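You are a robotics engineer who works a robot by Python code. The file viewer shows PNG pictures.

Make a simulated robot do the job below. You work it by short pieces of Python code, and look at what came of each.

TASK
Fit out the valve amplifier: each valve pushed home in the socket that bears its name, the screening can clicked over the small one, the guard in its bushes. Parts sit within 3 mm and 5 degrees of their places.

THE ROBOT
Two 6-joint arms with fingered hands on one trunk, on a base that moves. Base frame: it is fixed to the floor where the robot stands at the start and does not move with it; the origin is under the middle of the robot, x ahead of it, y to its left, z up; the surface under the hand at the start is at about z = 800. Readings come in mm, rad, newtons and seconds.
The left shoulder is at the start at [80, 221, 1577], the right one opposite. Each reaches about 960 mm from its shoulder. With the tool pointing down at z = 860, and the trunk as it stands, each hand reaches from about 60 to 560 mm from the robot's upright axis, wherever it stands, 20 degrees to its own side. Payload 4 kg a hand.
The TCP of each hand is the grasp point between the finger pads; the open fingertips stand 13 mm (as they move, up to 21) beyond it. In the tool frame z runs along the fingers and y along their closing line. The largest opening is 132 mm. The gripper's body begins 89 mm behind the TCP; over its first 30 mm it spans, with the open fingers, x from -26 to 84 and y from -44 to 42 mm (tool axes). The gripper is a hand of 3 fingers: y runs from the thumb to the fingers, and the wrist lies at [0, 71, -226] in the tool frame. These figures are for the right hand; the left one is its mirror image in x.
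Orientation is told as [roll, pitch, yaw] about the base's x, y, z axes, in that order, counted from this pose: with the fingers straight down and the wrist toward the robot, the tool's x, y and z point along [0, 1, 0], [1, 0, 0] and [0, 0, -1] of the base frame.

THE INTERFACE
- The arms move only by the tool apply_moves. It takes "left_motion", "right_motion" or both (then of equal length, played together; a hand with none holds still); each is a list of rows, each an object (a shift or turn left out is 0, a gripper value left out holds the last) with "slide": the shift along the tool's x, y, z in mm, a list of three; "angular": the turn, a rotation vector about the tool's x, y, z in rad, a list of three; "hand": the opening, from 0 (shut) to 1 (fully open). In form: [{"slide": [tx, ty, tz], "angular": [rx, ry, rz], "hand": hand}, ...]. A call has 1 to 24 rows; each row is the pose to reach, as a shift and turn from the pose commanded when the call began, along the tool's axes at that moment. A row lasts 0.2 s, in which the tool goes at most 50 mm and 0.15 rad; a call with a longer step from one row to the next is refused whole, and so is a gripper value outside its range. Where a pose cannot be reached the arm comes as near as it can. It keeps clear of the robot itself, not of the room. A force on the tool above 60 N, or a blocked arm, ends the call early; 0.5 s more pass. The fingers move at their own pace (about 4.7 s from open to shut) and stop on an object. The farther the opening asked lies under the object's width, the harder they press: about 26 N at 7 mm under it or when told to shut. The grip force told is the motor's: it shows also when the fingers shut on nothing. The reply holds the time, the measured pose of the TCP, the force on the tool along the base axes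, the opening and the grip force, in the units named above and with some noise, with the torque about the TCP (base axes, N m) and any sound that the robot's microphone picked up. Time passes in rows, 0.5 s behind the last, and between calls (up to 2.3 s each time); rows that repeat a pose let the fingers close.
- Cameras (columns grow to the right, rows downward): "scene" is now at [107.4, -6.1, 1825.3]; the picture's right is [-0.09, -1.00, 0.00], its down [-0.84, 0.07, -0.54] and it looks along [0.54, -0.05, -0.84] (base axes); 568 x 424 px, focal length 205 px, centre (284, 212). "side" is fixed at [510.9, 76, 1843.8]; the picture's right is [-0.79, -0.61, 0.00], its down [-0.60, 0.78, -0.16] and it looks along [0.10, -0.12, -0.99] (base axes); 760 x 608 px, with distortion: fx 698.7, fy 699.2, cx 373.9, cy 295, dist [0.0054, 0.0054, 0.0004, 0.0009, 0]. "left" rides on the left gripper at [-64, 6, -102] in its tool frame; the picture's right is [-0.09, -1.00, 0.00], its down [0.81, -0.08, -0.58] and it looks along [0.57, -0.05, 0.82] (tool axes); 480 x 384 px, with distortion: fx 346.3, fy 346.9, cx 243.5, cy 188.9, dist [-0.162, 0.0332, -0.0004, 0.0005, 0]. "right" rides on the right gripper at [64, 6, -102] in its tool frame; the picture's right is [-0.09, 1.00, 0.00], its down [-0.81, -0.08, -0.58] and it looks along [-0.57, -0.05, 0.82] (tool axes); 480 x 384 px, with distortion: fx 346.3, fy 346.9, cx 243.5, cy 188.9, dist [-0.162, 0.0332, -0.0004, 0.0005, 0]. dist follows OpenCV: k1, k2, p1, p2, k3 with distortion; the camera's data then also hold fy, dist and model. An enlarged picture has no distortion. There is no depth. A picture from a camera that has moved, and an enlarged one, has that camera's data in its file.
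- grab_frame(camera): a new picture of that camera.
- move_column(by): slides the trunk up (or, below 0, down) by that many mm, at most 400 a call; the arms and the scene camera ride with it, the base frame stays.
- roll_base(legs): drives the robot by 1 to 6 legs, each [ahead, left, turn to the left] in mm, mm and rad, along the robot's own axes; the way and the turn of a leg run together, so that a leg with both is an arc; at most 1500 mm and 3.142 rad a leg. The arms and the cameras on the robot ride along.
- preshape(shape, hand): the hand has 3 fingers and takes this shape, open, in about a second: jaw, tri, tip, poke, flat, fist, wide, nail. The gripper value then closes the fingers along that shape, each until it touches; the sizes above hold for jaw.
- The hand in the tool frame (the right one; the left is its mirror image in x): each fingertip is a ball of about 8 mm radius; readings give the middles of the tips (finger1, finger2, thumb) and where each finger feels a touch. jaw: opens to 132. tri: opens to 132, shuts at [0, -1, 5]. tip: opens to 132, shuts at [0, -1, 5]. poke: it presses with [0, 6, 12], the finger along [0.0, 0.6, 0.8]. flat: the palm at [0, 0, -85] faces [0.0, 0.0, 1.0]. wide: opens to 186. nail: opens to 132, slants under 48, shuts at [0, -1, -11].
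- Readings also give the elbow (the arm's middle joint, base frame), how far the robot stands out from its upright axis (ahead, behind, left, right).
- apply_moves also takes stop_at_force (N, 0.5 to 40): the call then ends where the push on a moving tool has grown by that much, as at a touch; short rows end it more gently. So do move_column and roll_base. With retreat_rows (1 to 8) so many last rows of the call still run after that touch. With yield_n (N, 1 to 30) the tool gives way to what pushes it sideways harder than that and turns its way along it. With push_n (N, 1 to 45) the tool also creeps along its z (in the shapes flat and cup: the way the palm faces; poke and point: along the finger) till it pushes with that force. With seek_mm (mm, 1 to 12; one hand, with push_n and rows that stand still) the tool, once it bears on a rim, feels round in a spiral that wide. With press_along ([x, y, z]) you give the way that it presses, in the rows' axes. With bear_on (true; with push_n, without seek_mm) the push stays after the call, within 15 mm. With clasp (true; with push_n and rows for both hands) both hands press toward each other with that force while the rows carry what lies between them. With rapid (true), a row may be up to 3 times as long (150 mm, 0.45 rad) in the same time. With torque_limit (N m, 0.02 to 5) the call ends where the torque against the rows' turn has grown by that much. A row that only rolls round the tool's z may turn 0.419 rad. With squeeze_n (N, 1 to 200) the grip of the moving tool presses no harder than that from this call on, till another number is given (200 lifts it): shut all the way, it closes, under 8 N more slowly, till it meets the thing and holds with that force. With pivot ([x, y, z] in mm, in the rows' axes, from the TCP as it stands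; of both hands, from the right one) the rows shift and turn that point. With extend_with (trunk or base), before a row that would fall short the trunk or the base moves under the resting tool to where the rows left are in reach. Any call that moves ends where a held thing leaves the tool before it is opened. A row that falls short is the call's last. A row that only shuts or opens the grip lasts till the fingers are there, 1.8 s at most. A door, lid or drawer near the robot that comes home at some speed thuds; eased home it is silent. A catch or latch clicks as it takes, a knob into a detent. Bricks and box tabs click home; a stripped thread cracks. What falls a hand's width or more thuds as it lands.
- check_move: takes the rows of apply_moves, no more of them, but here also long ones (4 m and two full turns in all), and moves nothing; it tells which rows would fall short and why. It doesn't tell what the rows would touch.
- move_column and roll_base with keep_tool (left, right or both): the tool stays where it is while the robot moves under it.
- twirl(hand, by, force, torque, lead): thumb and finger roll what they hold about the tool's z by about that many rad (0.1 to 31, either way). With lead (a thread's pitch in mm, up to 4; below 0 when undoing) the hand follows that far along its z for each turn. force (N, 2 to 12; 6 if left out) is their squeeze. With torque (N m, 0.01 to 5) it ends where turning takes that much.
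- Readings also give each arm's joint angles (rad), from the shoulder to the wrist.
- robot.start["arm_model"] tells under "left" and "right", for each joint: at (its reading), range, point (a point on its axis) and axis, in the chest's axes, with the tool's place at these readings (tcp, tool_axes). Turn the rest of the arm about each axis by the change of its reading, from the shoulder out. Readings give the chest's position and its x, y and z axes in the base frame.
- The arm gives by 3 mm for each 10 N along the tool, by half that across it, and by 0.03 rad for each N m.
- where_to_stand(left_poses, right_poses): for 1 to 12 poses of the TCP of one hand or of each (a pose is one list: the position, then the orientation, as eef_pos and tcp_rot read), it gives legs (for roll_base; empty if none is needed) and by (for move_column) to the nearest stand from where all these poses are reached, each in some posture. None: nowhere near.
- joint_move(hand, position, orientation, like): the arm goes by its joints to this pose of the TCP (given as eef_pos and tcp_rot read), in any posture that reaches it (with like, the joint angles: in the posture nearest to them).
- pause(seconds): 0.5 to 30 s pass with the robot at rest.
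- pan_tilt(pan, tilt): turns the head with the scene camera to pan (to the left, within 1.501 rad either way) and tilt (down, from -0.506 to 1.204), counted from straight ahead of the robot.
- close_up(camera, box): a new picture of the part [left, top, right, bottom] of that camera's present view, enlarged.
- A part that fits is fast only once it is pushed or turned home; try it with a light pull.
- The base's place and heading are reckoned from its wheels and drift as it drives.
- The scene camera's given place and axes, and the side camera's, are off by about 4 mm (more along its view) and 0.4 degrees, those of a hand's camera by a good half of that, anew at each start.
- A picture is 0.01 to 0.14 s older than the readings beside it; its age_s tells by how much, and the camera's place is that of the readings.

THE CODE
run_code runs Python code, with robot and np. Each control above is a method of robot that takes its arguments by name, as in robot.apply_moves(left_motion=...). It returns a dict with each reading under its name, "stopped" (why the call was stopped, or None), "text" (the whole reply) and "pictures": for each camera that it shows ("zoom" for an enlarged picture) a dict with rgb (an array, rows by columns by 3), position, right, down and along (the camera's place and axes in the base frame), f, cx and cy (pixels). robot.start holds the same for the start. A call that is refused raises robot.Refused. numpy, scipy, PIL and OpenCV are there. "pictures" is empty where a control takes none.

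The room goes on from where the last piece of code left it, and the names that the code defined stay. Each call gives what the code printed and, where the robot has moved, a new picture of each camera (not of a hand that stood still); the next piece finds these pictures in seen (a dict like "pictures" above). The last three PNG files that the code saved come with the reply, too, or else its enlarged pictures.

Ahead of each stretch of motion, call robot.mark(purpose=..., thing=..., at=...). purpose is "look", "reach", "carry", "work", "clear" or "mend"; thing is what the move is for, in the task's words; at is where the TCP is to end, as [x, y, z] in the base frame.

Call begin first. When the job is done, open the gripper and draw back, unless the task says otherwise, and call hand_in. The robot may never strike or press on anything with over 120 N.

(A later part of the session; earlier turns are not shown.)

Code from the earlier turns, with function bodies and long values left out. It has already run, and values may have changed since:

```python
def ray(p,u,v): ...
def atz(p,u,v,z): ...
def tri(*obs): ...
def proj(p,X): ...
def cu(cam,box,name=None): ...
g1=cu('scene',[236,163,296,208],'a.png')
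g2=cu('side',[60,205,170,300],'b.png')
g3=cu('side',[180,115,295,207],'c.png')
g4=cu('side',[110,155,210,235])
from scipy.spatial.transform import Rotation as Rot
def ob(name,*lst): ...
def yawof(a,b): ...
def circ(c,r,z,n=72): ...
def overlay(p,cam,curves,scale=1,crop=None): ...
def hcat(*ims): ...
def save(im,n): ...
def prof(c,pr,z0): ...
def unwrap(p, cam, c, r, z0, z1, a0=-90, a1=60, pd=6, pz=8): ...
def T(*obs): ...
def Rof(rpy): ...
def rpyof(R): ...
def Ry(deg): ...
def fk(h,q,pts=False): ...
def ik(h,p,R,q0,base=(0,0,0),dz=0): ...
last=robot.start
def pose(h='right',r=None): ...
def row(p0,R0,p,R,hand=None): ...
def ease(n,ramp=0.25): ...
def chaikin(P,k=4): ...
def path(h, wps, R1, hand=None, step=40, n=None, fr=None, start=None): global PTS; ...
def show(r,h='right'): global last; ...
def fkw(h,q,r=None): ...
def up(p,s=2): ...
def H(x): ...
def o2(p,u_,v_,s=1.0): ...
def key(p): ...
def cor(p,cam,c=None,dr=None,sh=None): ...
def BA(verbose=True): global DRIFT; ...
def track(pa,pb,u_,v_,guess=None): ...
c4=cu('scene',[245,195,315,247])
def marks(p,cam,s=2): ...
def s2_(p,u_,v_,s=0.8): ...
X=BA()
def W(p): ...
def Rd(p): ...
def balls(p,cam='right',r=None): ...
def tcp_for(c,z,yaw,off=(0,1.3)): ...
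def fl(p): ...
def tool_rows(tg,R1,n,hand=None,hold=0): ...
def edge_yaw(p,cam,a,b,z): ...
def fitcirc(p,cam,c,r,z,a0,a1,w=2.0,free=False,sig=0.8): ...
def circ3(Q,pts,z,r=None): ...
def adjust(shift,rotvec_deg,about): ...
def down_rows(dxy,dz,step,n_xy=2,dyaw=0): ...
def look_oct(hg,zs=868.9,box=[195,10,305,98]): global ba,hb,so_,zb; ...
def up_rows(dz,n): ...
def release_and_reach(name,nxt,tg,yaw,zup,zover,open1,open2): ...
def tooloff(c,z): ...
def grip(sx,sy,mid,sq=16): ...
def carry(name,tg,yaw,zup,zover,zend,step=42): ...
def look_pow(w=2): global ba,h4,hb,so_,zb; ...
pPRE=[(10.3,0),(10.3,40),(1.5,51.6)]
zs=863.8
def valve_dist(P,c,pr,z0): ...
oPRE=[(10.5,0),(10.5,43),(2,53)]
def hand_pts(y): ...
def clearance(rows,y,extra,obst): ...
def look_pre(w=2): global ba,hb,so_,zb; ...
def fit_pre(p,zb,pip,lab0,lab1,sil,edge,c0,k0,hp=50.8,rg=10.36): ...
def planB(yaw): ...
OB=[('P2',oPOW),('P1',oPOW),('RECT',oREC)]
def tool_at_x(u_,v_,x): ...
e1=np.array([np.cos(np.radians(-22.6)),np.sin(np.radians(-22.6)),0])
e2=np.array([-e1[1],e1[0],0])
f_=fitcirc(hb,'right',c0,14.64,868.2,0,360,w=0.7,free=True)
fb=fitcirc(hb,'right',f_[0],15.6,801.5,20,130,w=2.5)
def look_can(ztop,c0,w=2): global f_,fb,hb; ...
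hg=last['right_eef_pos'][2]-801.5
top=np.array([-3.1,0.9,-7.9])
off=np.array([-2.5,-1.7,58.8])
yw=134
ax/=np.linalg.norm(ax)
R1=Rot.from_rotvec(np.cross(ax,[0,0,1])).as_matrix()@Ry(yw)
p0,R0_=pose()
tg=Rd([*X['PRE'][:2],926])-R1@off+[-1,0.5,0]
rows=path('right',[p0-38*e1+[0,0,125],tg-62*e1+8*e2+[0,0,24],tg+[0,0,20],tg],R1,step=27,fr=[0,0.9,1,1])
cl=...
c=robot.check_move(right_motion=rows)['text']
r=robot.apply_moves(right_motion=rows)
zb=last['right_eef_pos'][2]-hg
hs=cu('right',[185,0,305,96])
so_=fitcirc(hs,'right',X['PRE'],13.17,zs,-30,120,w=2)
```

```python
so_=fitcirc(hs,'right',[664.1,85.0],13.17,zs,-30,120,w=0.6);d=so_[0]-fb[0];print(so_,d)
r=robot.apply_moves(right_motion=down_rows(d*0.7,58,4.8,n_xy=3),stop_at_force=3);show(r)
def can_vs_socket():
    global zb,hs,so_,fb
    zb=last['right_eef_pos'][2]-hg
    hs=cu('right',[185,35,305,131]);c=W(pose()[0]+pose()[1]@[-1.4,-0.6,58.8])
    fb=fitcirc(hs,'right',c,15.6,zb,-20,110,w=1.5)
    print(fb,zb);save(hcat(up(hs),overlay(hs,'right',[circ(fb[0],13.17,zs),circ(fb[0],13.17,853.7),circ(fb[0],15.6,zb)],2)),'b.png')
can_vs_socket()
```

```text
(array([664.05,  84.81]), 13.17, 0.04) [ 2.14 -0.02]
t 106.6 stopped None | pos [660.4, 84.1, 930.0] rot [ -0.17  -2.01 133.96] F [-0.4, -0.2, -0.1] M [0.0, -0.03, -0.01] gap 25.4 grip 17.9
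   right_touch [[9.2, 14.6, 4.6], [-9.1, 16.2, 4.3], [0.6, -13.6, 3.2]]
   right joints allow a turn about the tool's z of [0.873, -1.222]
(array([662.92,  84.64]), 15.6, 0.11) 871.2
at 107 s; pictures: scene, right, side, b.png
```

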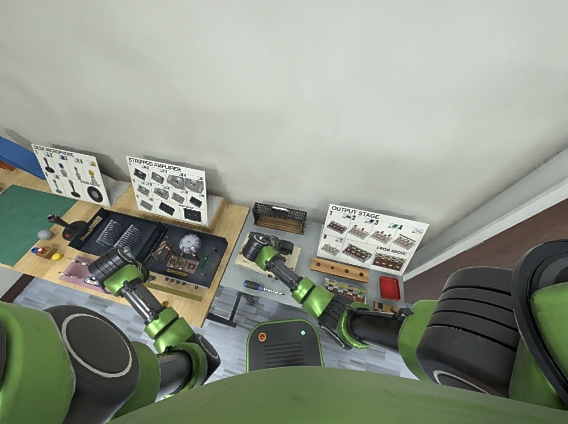

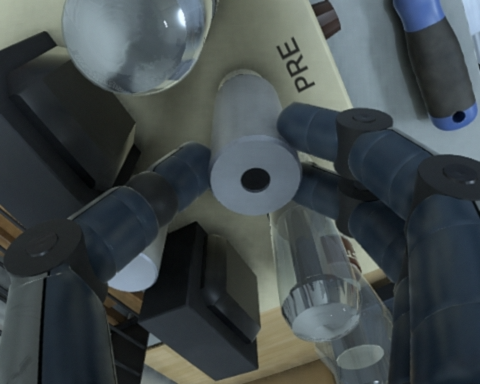

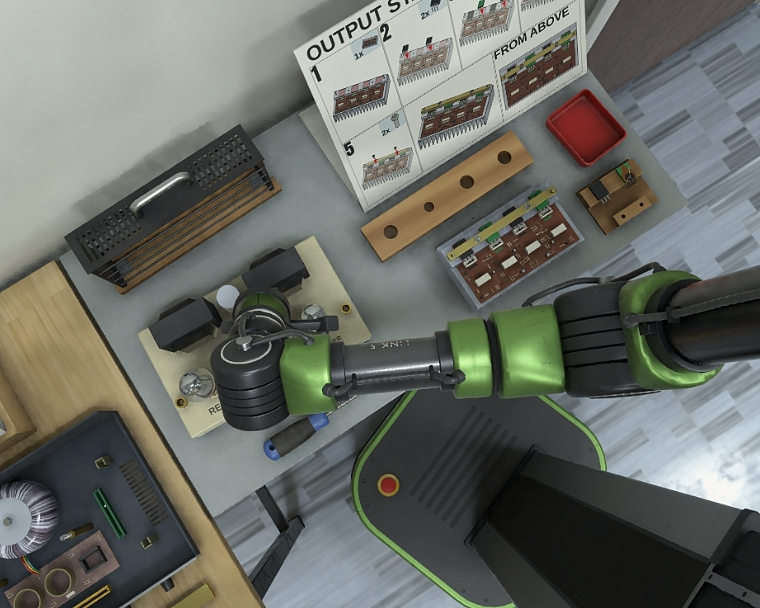

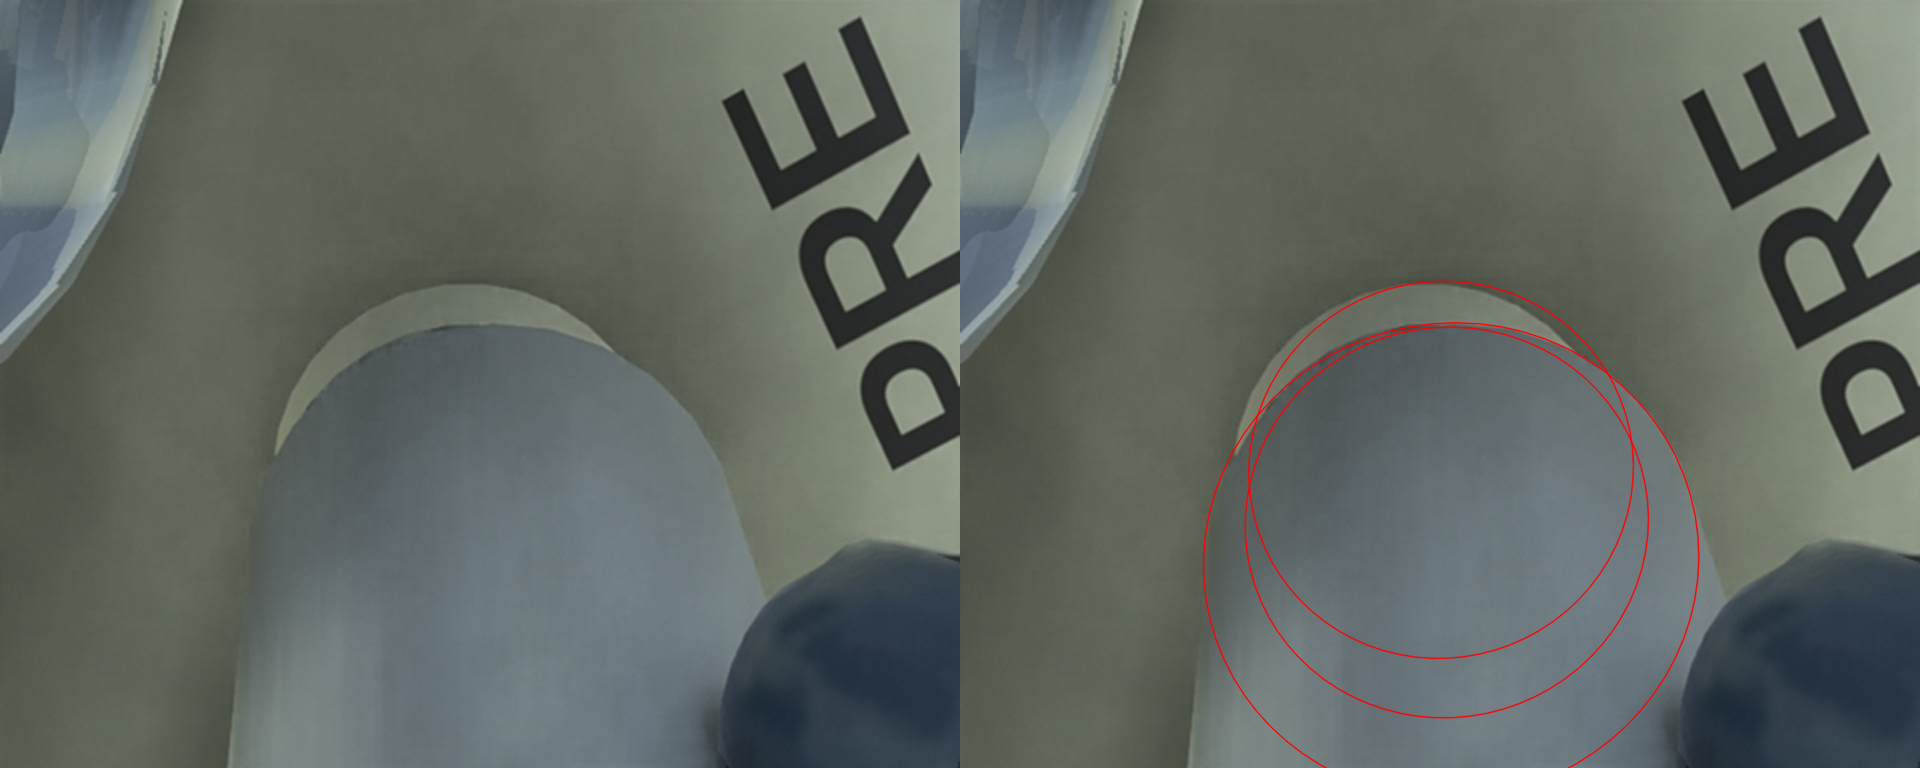

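```python
so_=fitcirc(hs,'right',fb[0]+[0.7,-0.5],13.17,853.7,10,115,w=0.7);d=so_[0]-fb[0];print(so_,d)
robot.mark(purpose='work',thing='screening can',at=fl([661,83.6,912]))
r=robot.apply_moves(right_motion=down_rows(d*0.7,15.5,1.8),stop_at_force=4);show(r)
if not r['stopped'] and r['right_contact_force'][2]<2.5:
    r=robot.apply_moves(right_motion=down_rows([0,0],9,1.3),stop_at_force=20);show(r)
can_vs_socket()
```

```text
(array([663.73,  83.91]), 13.17, 0.02) [ 0.81 -0.73]
t 109.3 stopped None | pos [661.0, 82.3, 912.6] rot [ -0.17  -2.01 133.96] F [-0.7, -0.4, 2.2] M [-0.01, -0.01, 0.04] gap 25.3 grip 18.0
   right_touch [[9.3, 14.5, 5.0], [-8.4, 16.2, 3.8], [-0.1, -12.6, 2.8]]
   right joints allow a turn about the tool's z of [1.222, -1.222]
   heard snap
t 111.2 stopped None | pos [661.6, 83.2, 910.0] rot [ -0.23  -1.89 134.01] F [-4.2, -2.8, 18.1] M [-0.04, 0.03, -0.03] gap 25.6 grip 18.2
   right_touch [[9.0, 13.0, 4.2], [-8.8, 15.0, 4.8], [0.0, -14.3, 2.6]]
   right joints allow a turn about the tool's z of [1.396, -1.222]
(array([664.68,  85.6 ]), 15.6, 0.05) 851.2
at 111 s; pictures: scene, right, side, b.png
```

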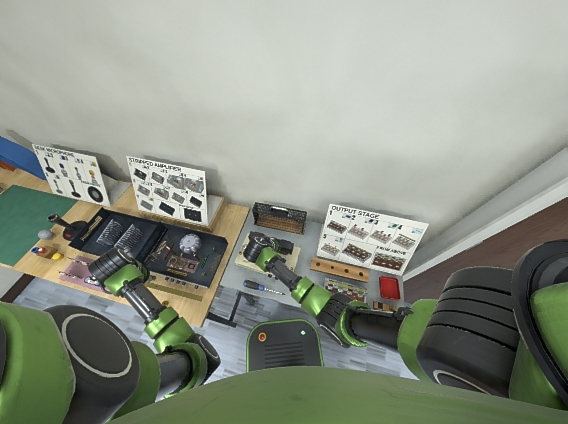

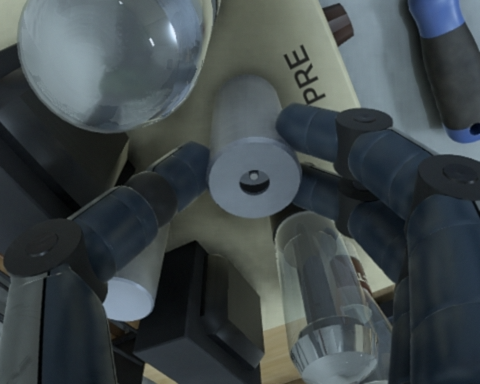

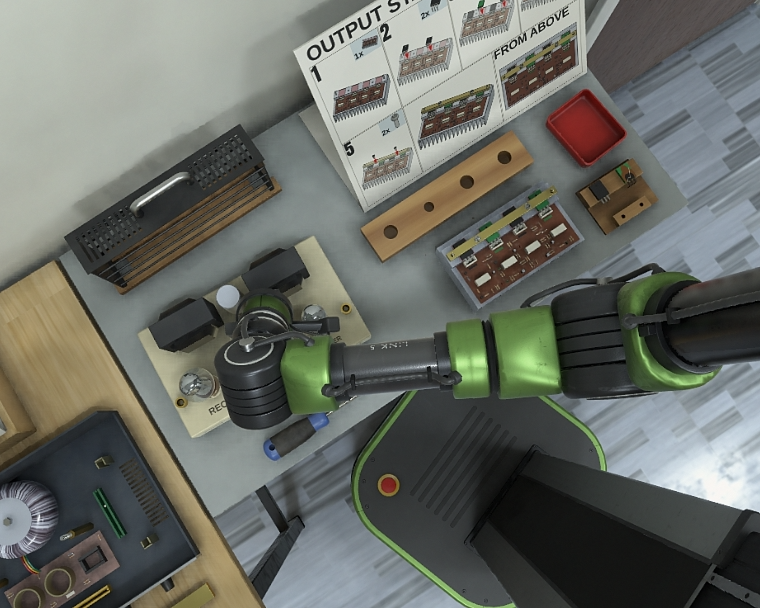

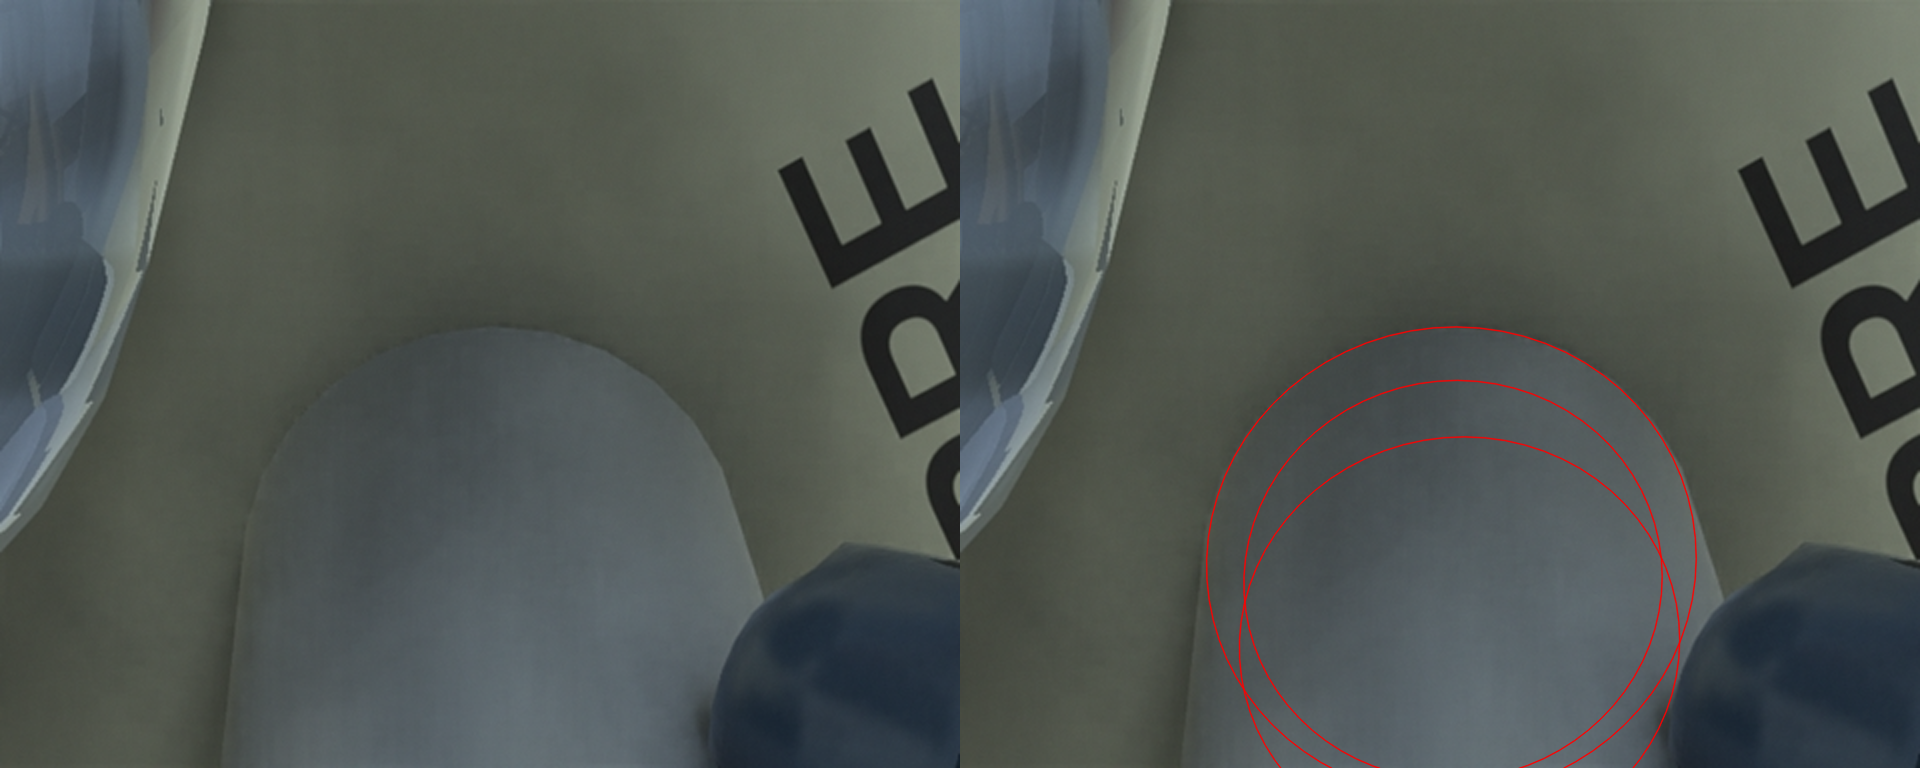

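```python
r=robot.apply_moves(right_motion=up_rows(9.5,3));show(r)
G=(X['gBL']+X['gBR']+X['gFL']+X['gFR'])/4;gl=(X['gBL']+X['gFL']-X['gBR']-X['gFR']);gl/=np.linalg.norm(gl);gf=np.array([gl[1],-gl[0],0]);ez=np.array([0,0,1.])
print(G,np.degrees(np.arctan2(gf[1],gf[0])))
def GP(a,b,c): return G+a*gf+b*gl+c*ez
a_=np.linspace(0,2*np.pi,30)
hc=[np.array([GP(5*np.cos(t),s,23+5*np.sin(t)) for t in a_]) for s in(-25,0,25)]+[circ(GP(0,s,0),5.5,G[2]) for s in(-40,40)]
ft=[np.array([GP(x,s*y,-119) for x,y in[(-31,136),(-31,128),(31,128),(31,136),(-31,136)]]) for s in(1,-1)]
save(hcat(overlay(g4,'side',hc),overlay(g1,'scene',hc+ft,2)),'a.png');save(hcat(overlay(g2,'side',ft),overlay(g3,'side',ft)),'b.png')
for P in [T(('side',g3,623,488),('scene',c4,H(938),H(619)),('scene',g1,490,350)),T(('side',g2,433,531),('scene',c4,H(166),H(465)),('scene',g1,87,276))]: print(P,(P[0]-G)@gf,(P[0]-G)@gl,P[0][2]-G[2])
```

```text
t 112.2 stopped None | pos [661.0, 82.9, 912.7] rot [  0.    -2.01 134.07] F [-1.2, -1.8, 0.4] M [-0.03, 0.04, 0.0] gap 26.3 grip 17.8
   right_touch [[8.3, 13.9, 4.4], [-8.7, 16.3, 3.6], [-0.3, -12.7, 2.7]]
   right joints allow a turn about the tool's z of [1.047, -1.222]
[901.37601884  27.36314602 939.28755529] -17.99456285417998
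(array([831.1, -92.4, 815.8]), [0.9, 0.8, 0.2]) -29.84048772408575 -135.61458881687076 -123.4875552913237
(array([913.5, 165.3, 817.5]), [0.1, 0.4, 0.2]) -31.081436062102345 134.93578669721902 -121.78755529132366
at 112 s; pictures: scene, side, a.png, b.png
```

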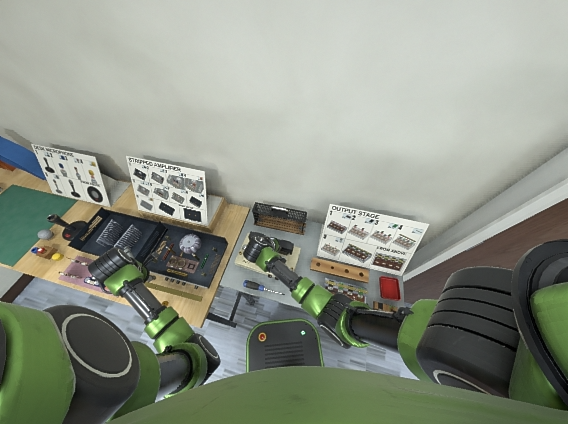

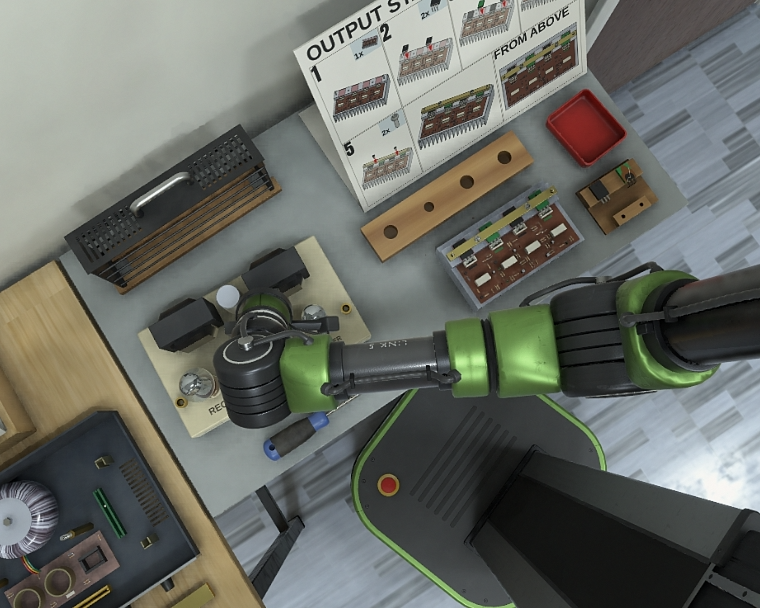

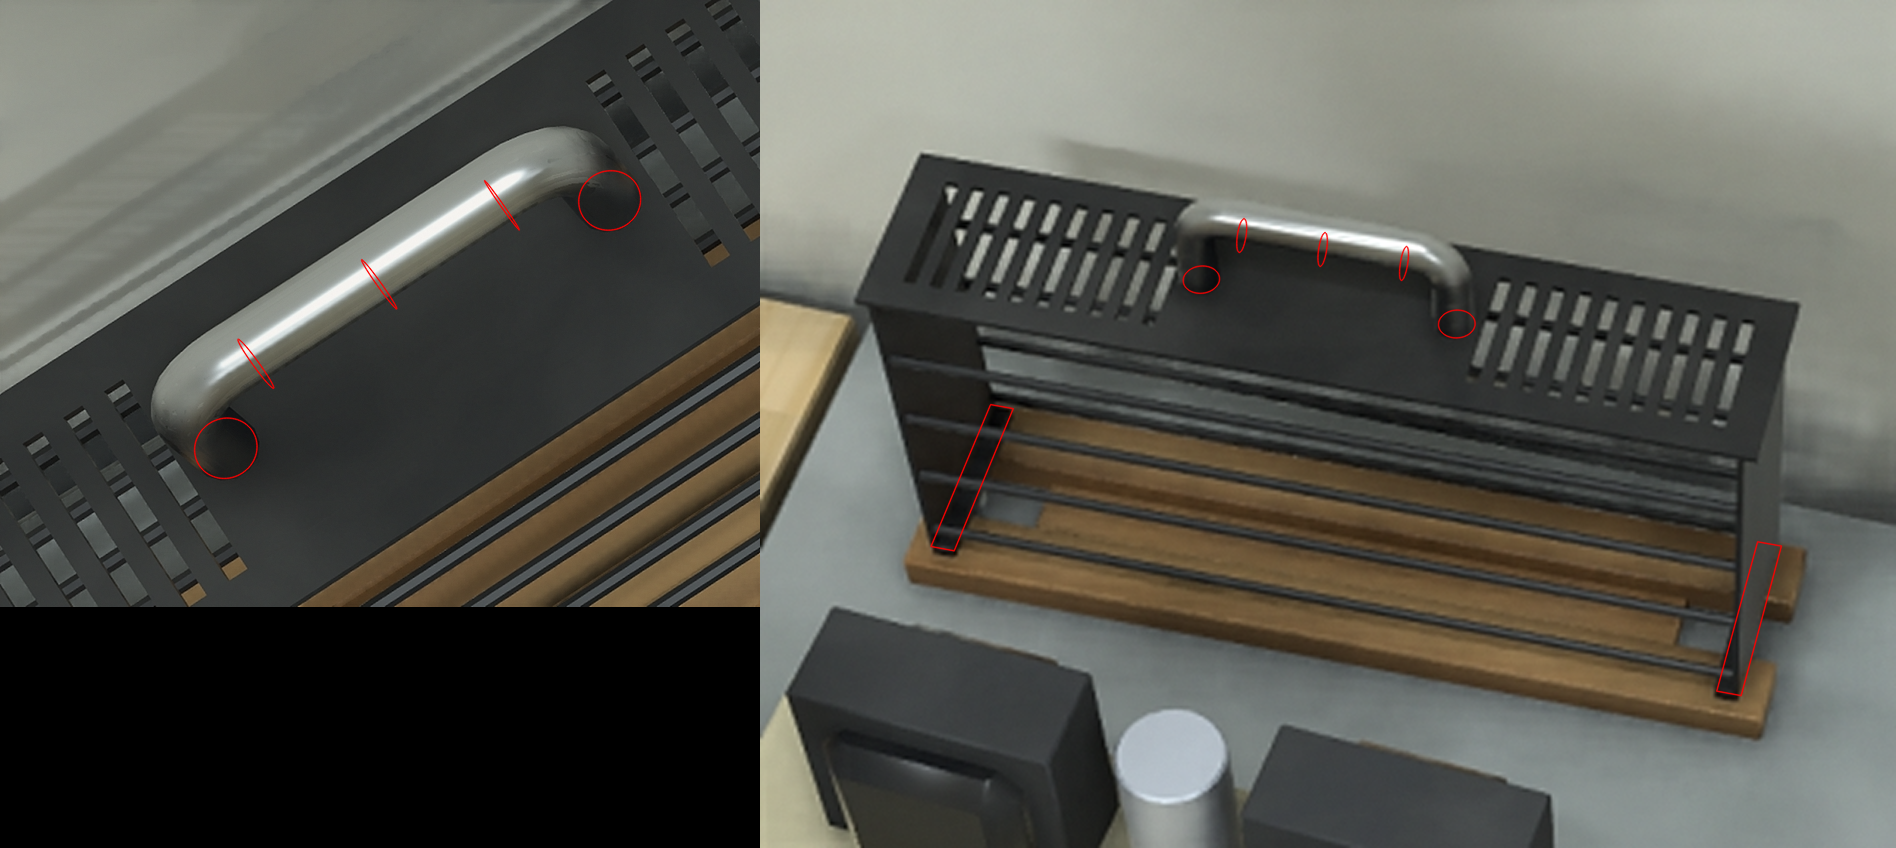

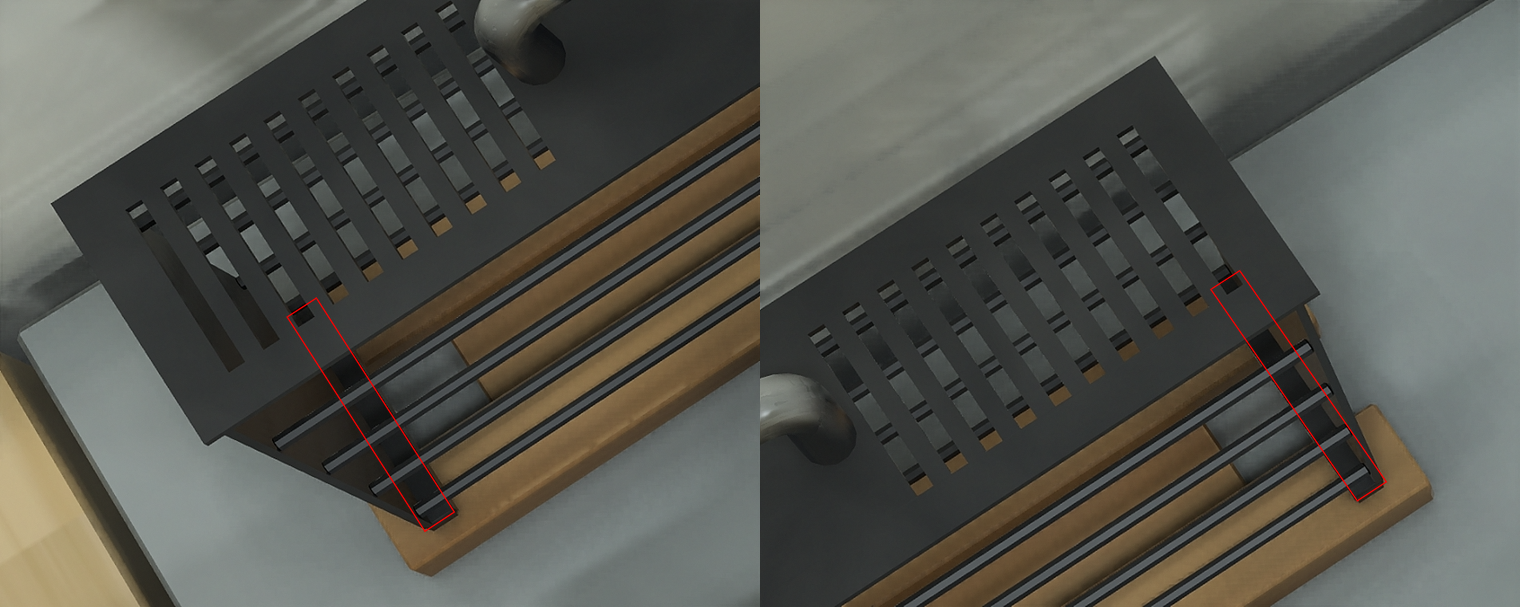

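```python
z0=last['right_eef_pos'][2]
r=robot.apply_moves(right_motion=up_rows(1.4,1));show(r)
assert r['right_contact_force'][2]<-1.0 and 'heard' not in r
robot.mark(purpose='clear',thing='screening can',at=fl(pose()[0]))
r=robot.apply_moves(right_motion=[{'hand':0.29}]);show(r)
assert 'heard' not in r
p0,R0_=pose();yw=162;tg=tcp_for(G,971.5,yw,(0,-0.3))
rows=path('right',[[p0[0],p0[1],1040],[tg[0],tg[1],1050],tg],Ry(yw),step=30,fr=[0,1,1])
cl=clearance(rows,27,[],OB);c=robot.check_move(right_motion=rows)['text'];print(len(rows),cl,c,PTS[-5:].round())
assert c.startswith('every row') and min(v[0] for v in cl.values())>7
robot.mark(purpose='reach',thing='guard',at=fl(tg))
r=robot.apply_moves(right_motion=rows);show(r);print(tg)
hc=[np.array([GP(6*np.cos(t),s,28.5+6*np.sin(t)) for t in a_]) for s in(-25,0,25)]+[circ(GP(0,s,0),6,G[2]) for s in(-40,40)]+[np.array([X[k] for k in('gBL','gBR','gFR','gFL','gBL')])]
hb=cu('right',[20,0,460,352]);save(hcat(up(hb),overlay(hb,'right',hc,2)),'a.png');save(hcat(overlay(g4,'side',hc),overlay(g1,'scene',hc,2)),'b.png')
```

```text
t 112.6 stopped None | pos [660.9, 82.9, 912.9] rot [ -0.06  -2.01 134.07] F [0.8, -2.6, -3.7] M [-0.02, -0.05, -0.05] gap 25.8 grip 18.6
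   right_touch [[9.1, 14.6, 3.5], [-8.8, 15.9, 4.1], [-0.3, -13.5, 2.4]]
   right joints allow a turn about the tool's z of [1.047, -1.222]
t 113.7 stopped None | pos [661.6, 83.3, 913.9] rot [ -0.17  -1.89 134.01] F [-0.1, 0.2, 0.7] M [0.01, 0.0, 0.02] gap 38.6 grip 0.0
   left_mean force [-0.01, 0.11, -0.03]
   right_mean force [-0.12, -1.09, -1.21]
   right joints allow a turn about the tool's z of [1.047, -1.222]
17 {'P2': (26.3, 0.0), 'P1': (18.1, 0.0), 'RECT': (66.1, 0.0)} every row is in reach
right fingertips at the last pose, as now bent (base frame): [[870.0, 25.0, 967.0], [877.0, 48.0, 967.0], [925.0, 20.0, 969.0]] [[ 883.   32. 1033.    1.]
 [ 897.   28. 1012.    1.]
 [ 899.   28.  992.    1.]
 [ 899.   28.  978.    1.]
 [ 899.   28.  972.    1.]]
t 117.8 stopped None | pos [899.6, 28.5, 970.9] rot [ -0.17   0.29 161.92] F [0.3, 0.2, 0.2] M [0.01, 0.02, 0.01] gap 37.8 grip 0.0
   right joints allow a turn about the tool's z of [0.698, -0.524]
[899.08002573  27.85649379 971.5       ]
at 118 s; pictures: scene, right, side, a.png, b.png
```

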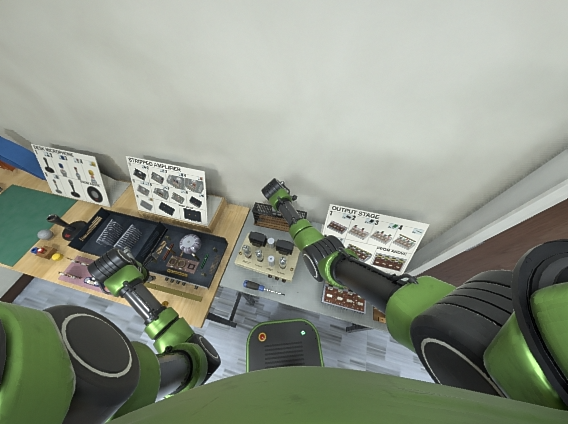

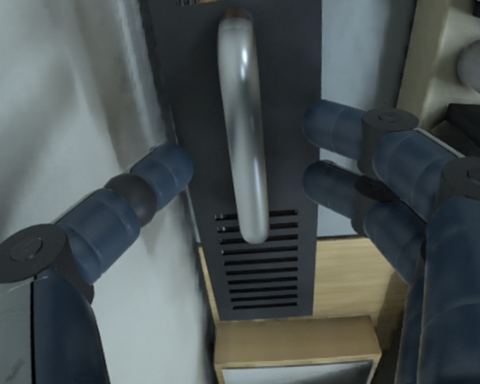

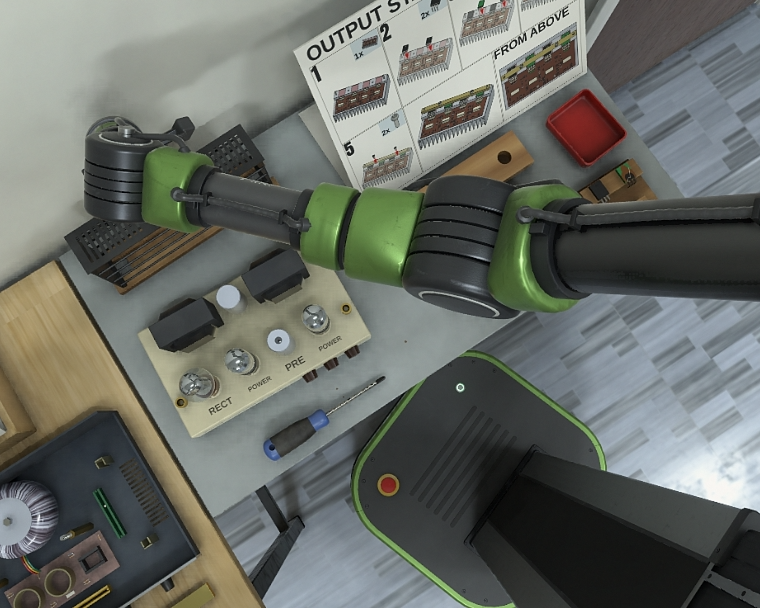

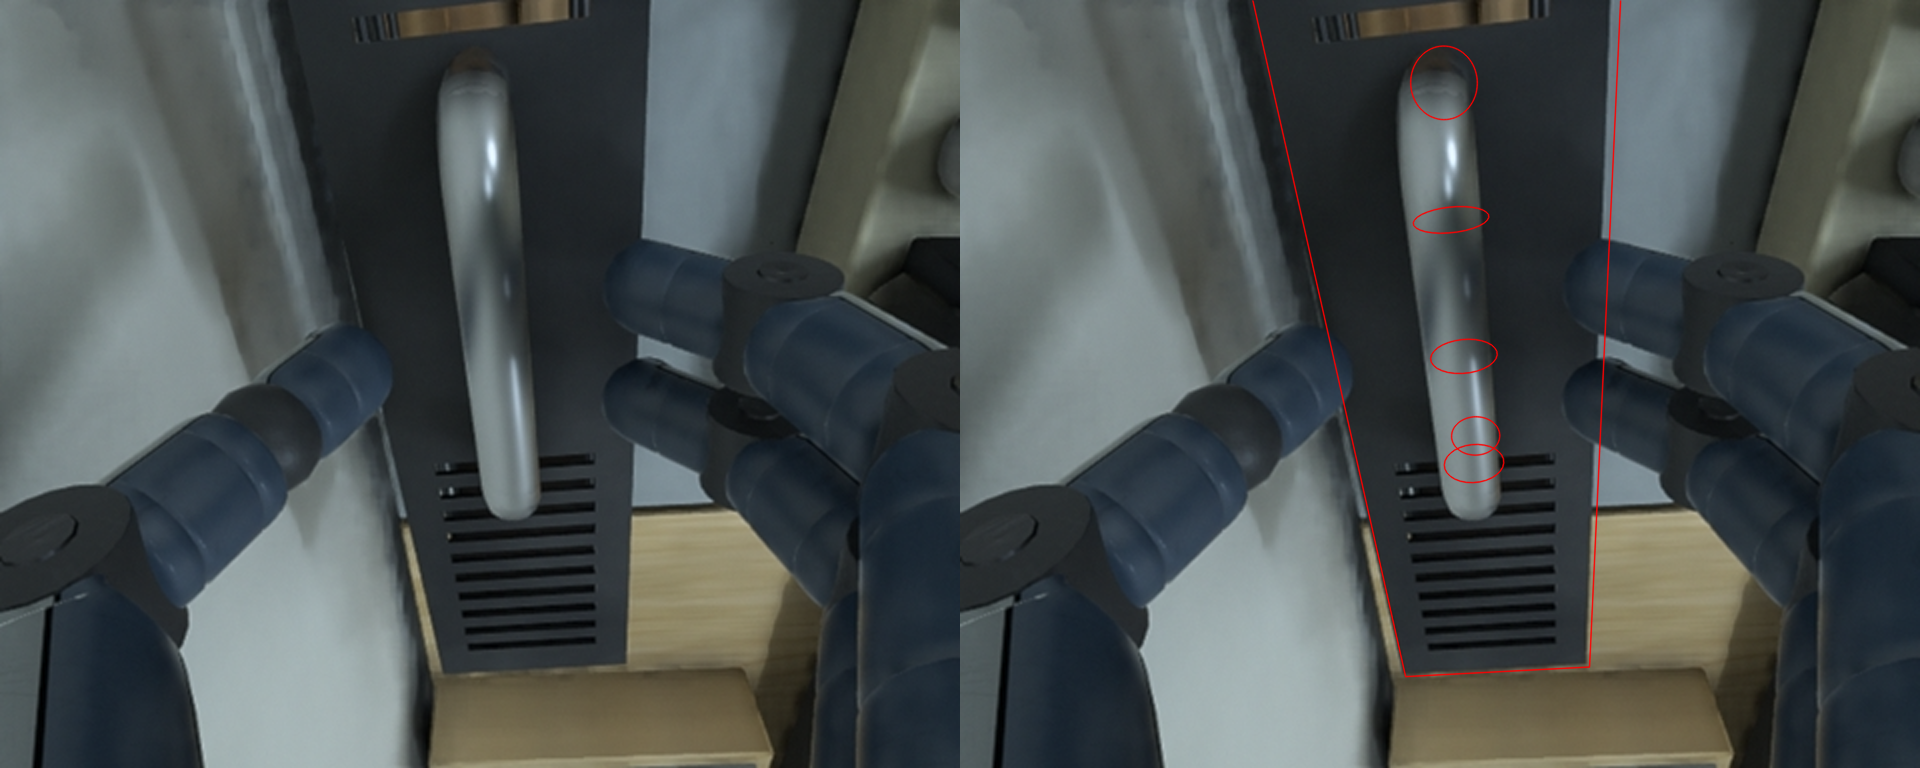

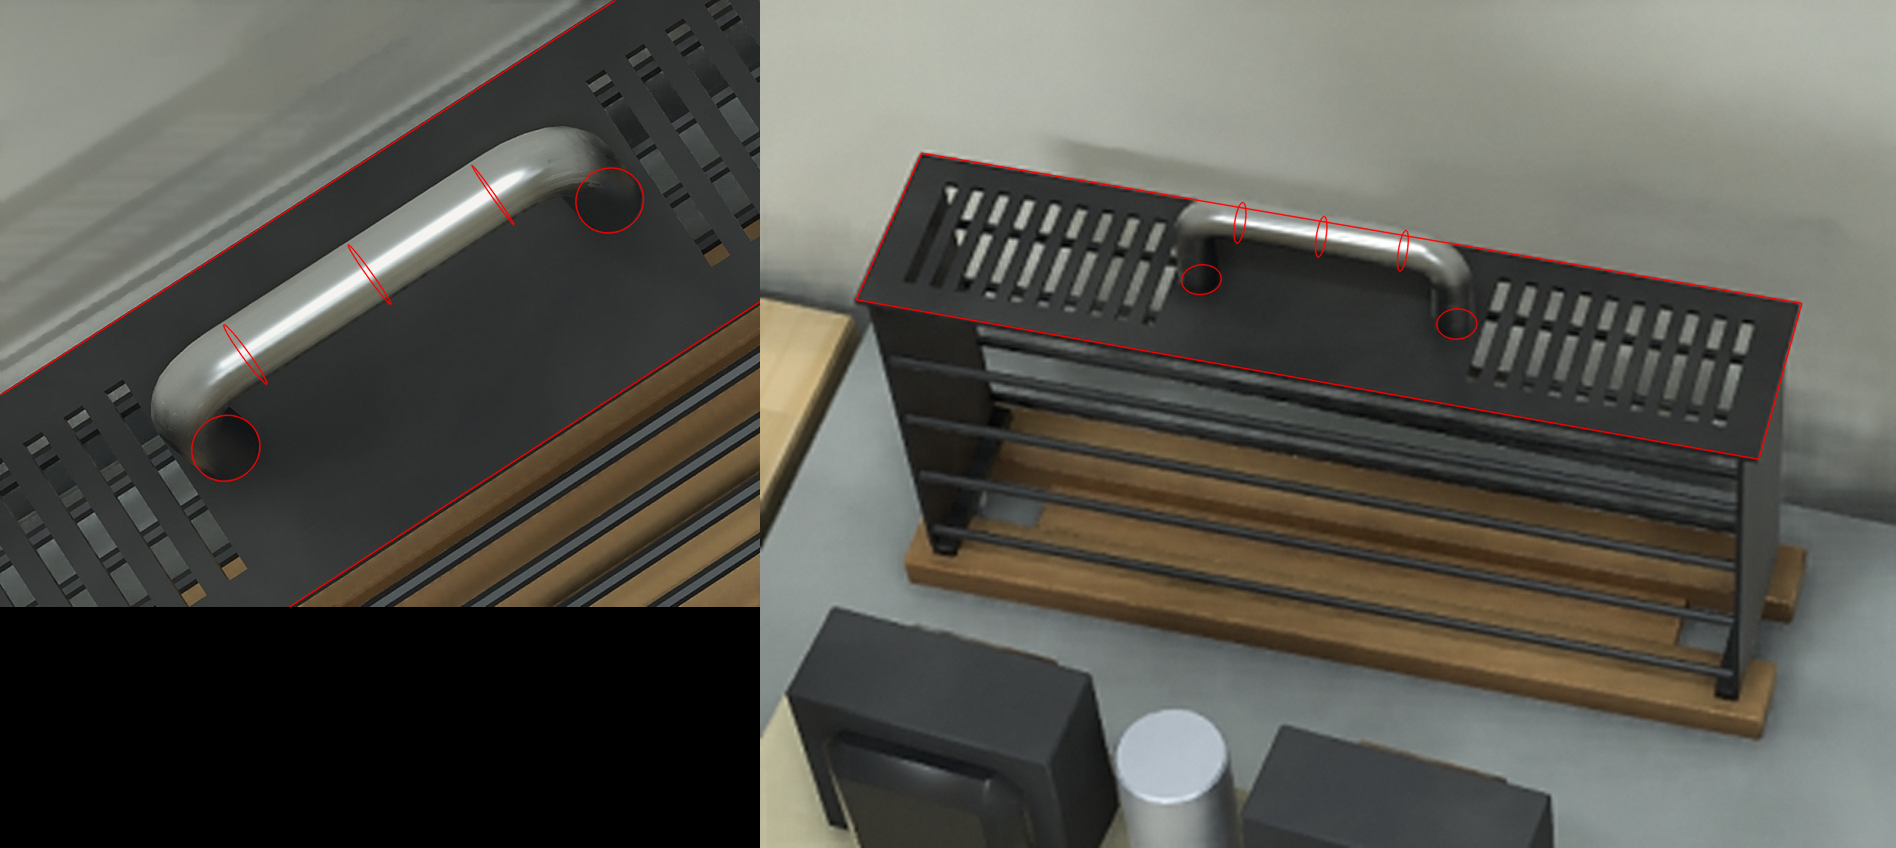

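```python
hg0=hb
r=robot.apply_moves(right_motion=[{'hand':0.0}],squeeze_n=30);show(r);print(r['right_fingertips'])
hb=cu('right',[20,0,460,352]);hg1=hb;save(hcat(up(hb),overlay(hb,'right',hc,2)),'a.png')
gs=cu('side',[50,110,290,302]);save(overlay(gs,'side',hc[-1:]+ft,2),'b.png')
pG,RG=pose()
```

```text
t 120.3 stopped None | pos [899.6, 28.6, 970.6] rot [ -0.17   0.17 161.92] F [0.4, -0.2, -0.9] M [-0.02, 0.05, 0.0] gap 10.2 grip 25.6
   left_mean force [-0.05, 0.0, 0.06]
   right_mean force [0.06, 0.09, -0.14]
   right_touch [[10.5, 5.2, 4.0], [-12.0, 6.0, 4.9], [0.0, -5.8, 4.1]]
   right joints allow a turn about the tool's z of [0.698, -0.524]
[[12.6, 10.4, 4.0], [-12.8, 10.9, 3.3], [-0.3, -10.9, 3.0]]
at 120 s; pictures: scene, right, side, a.png, b.png
```

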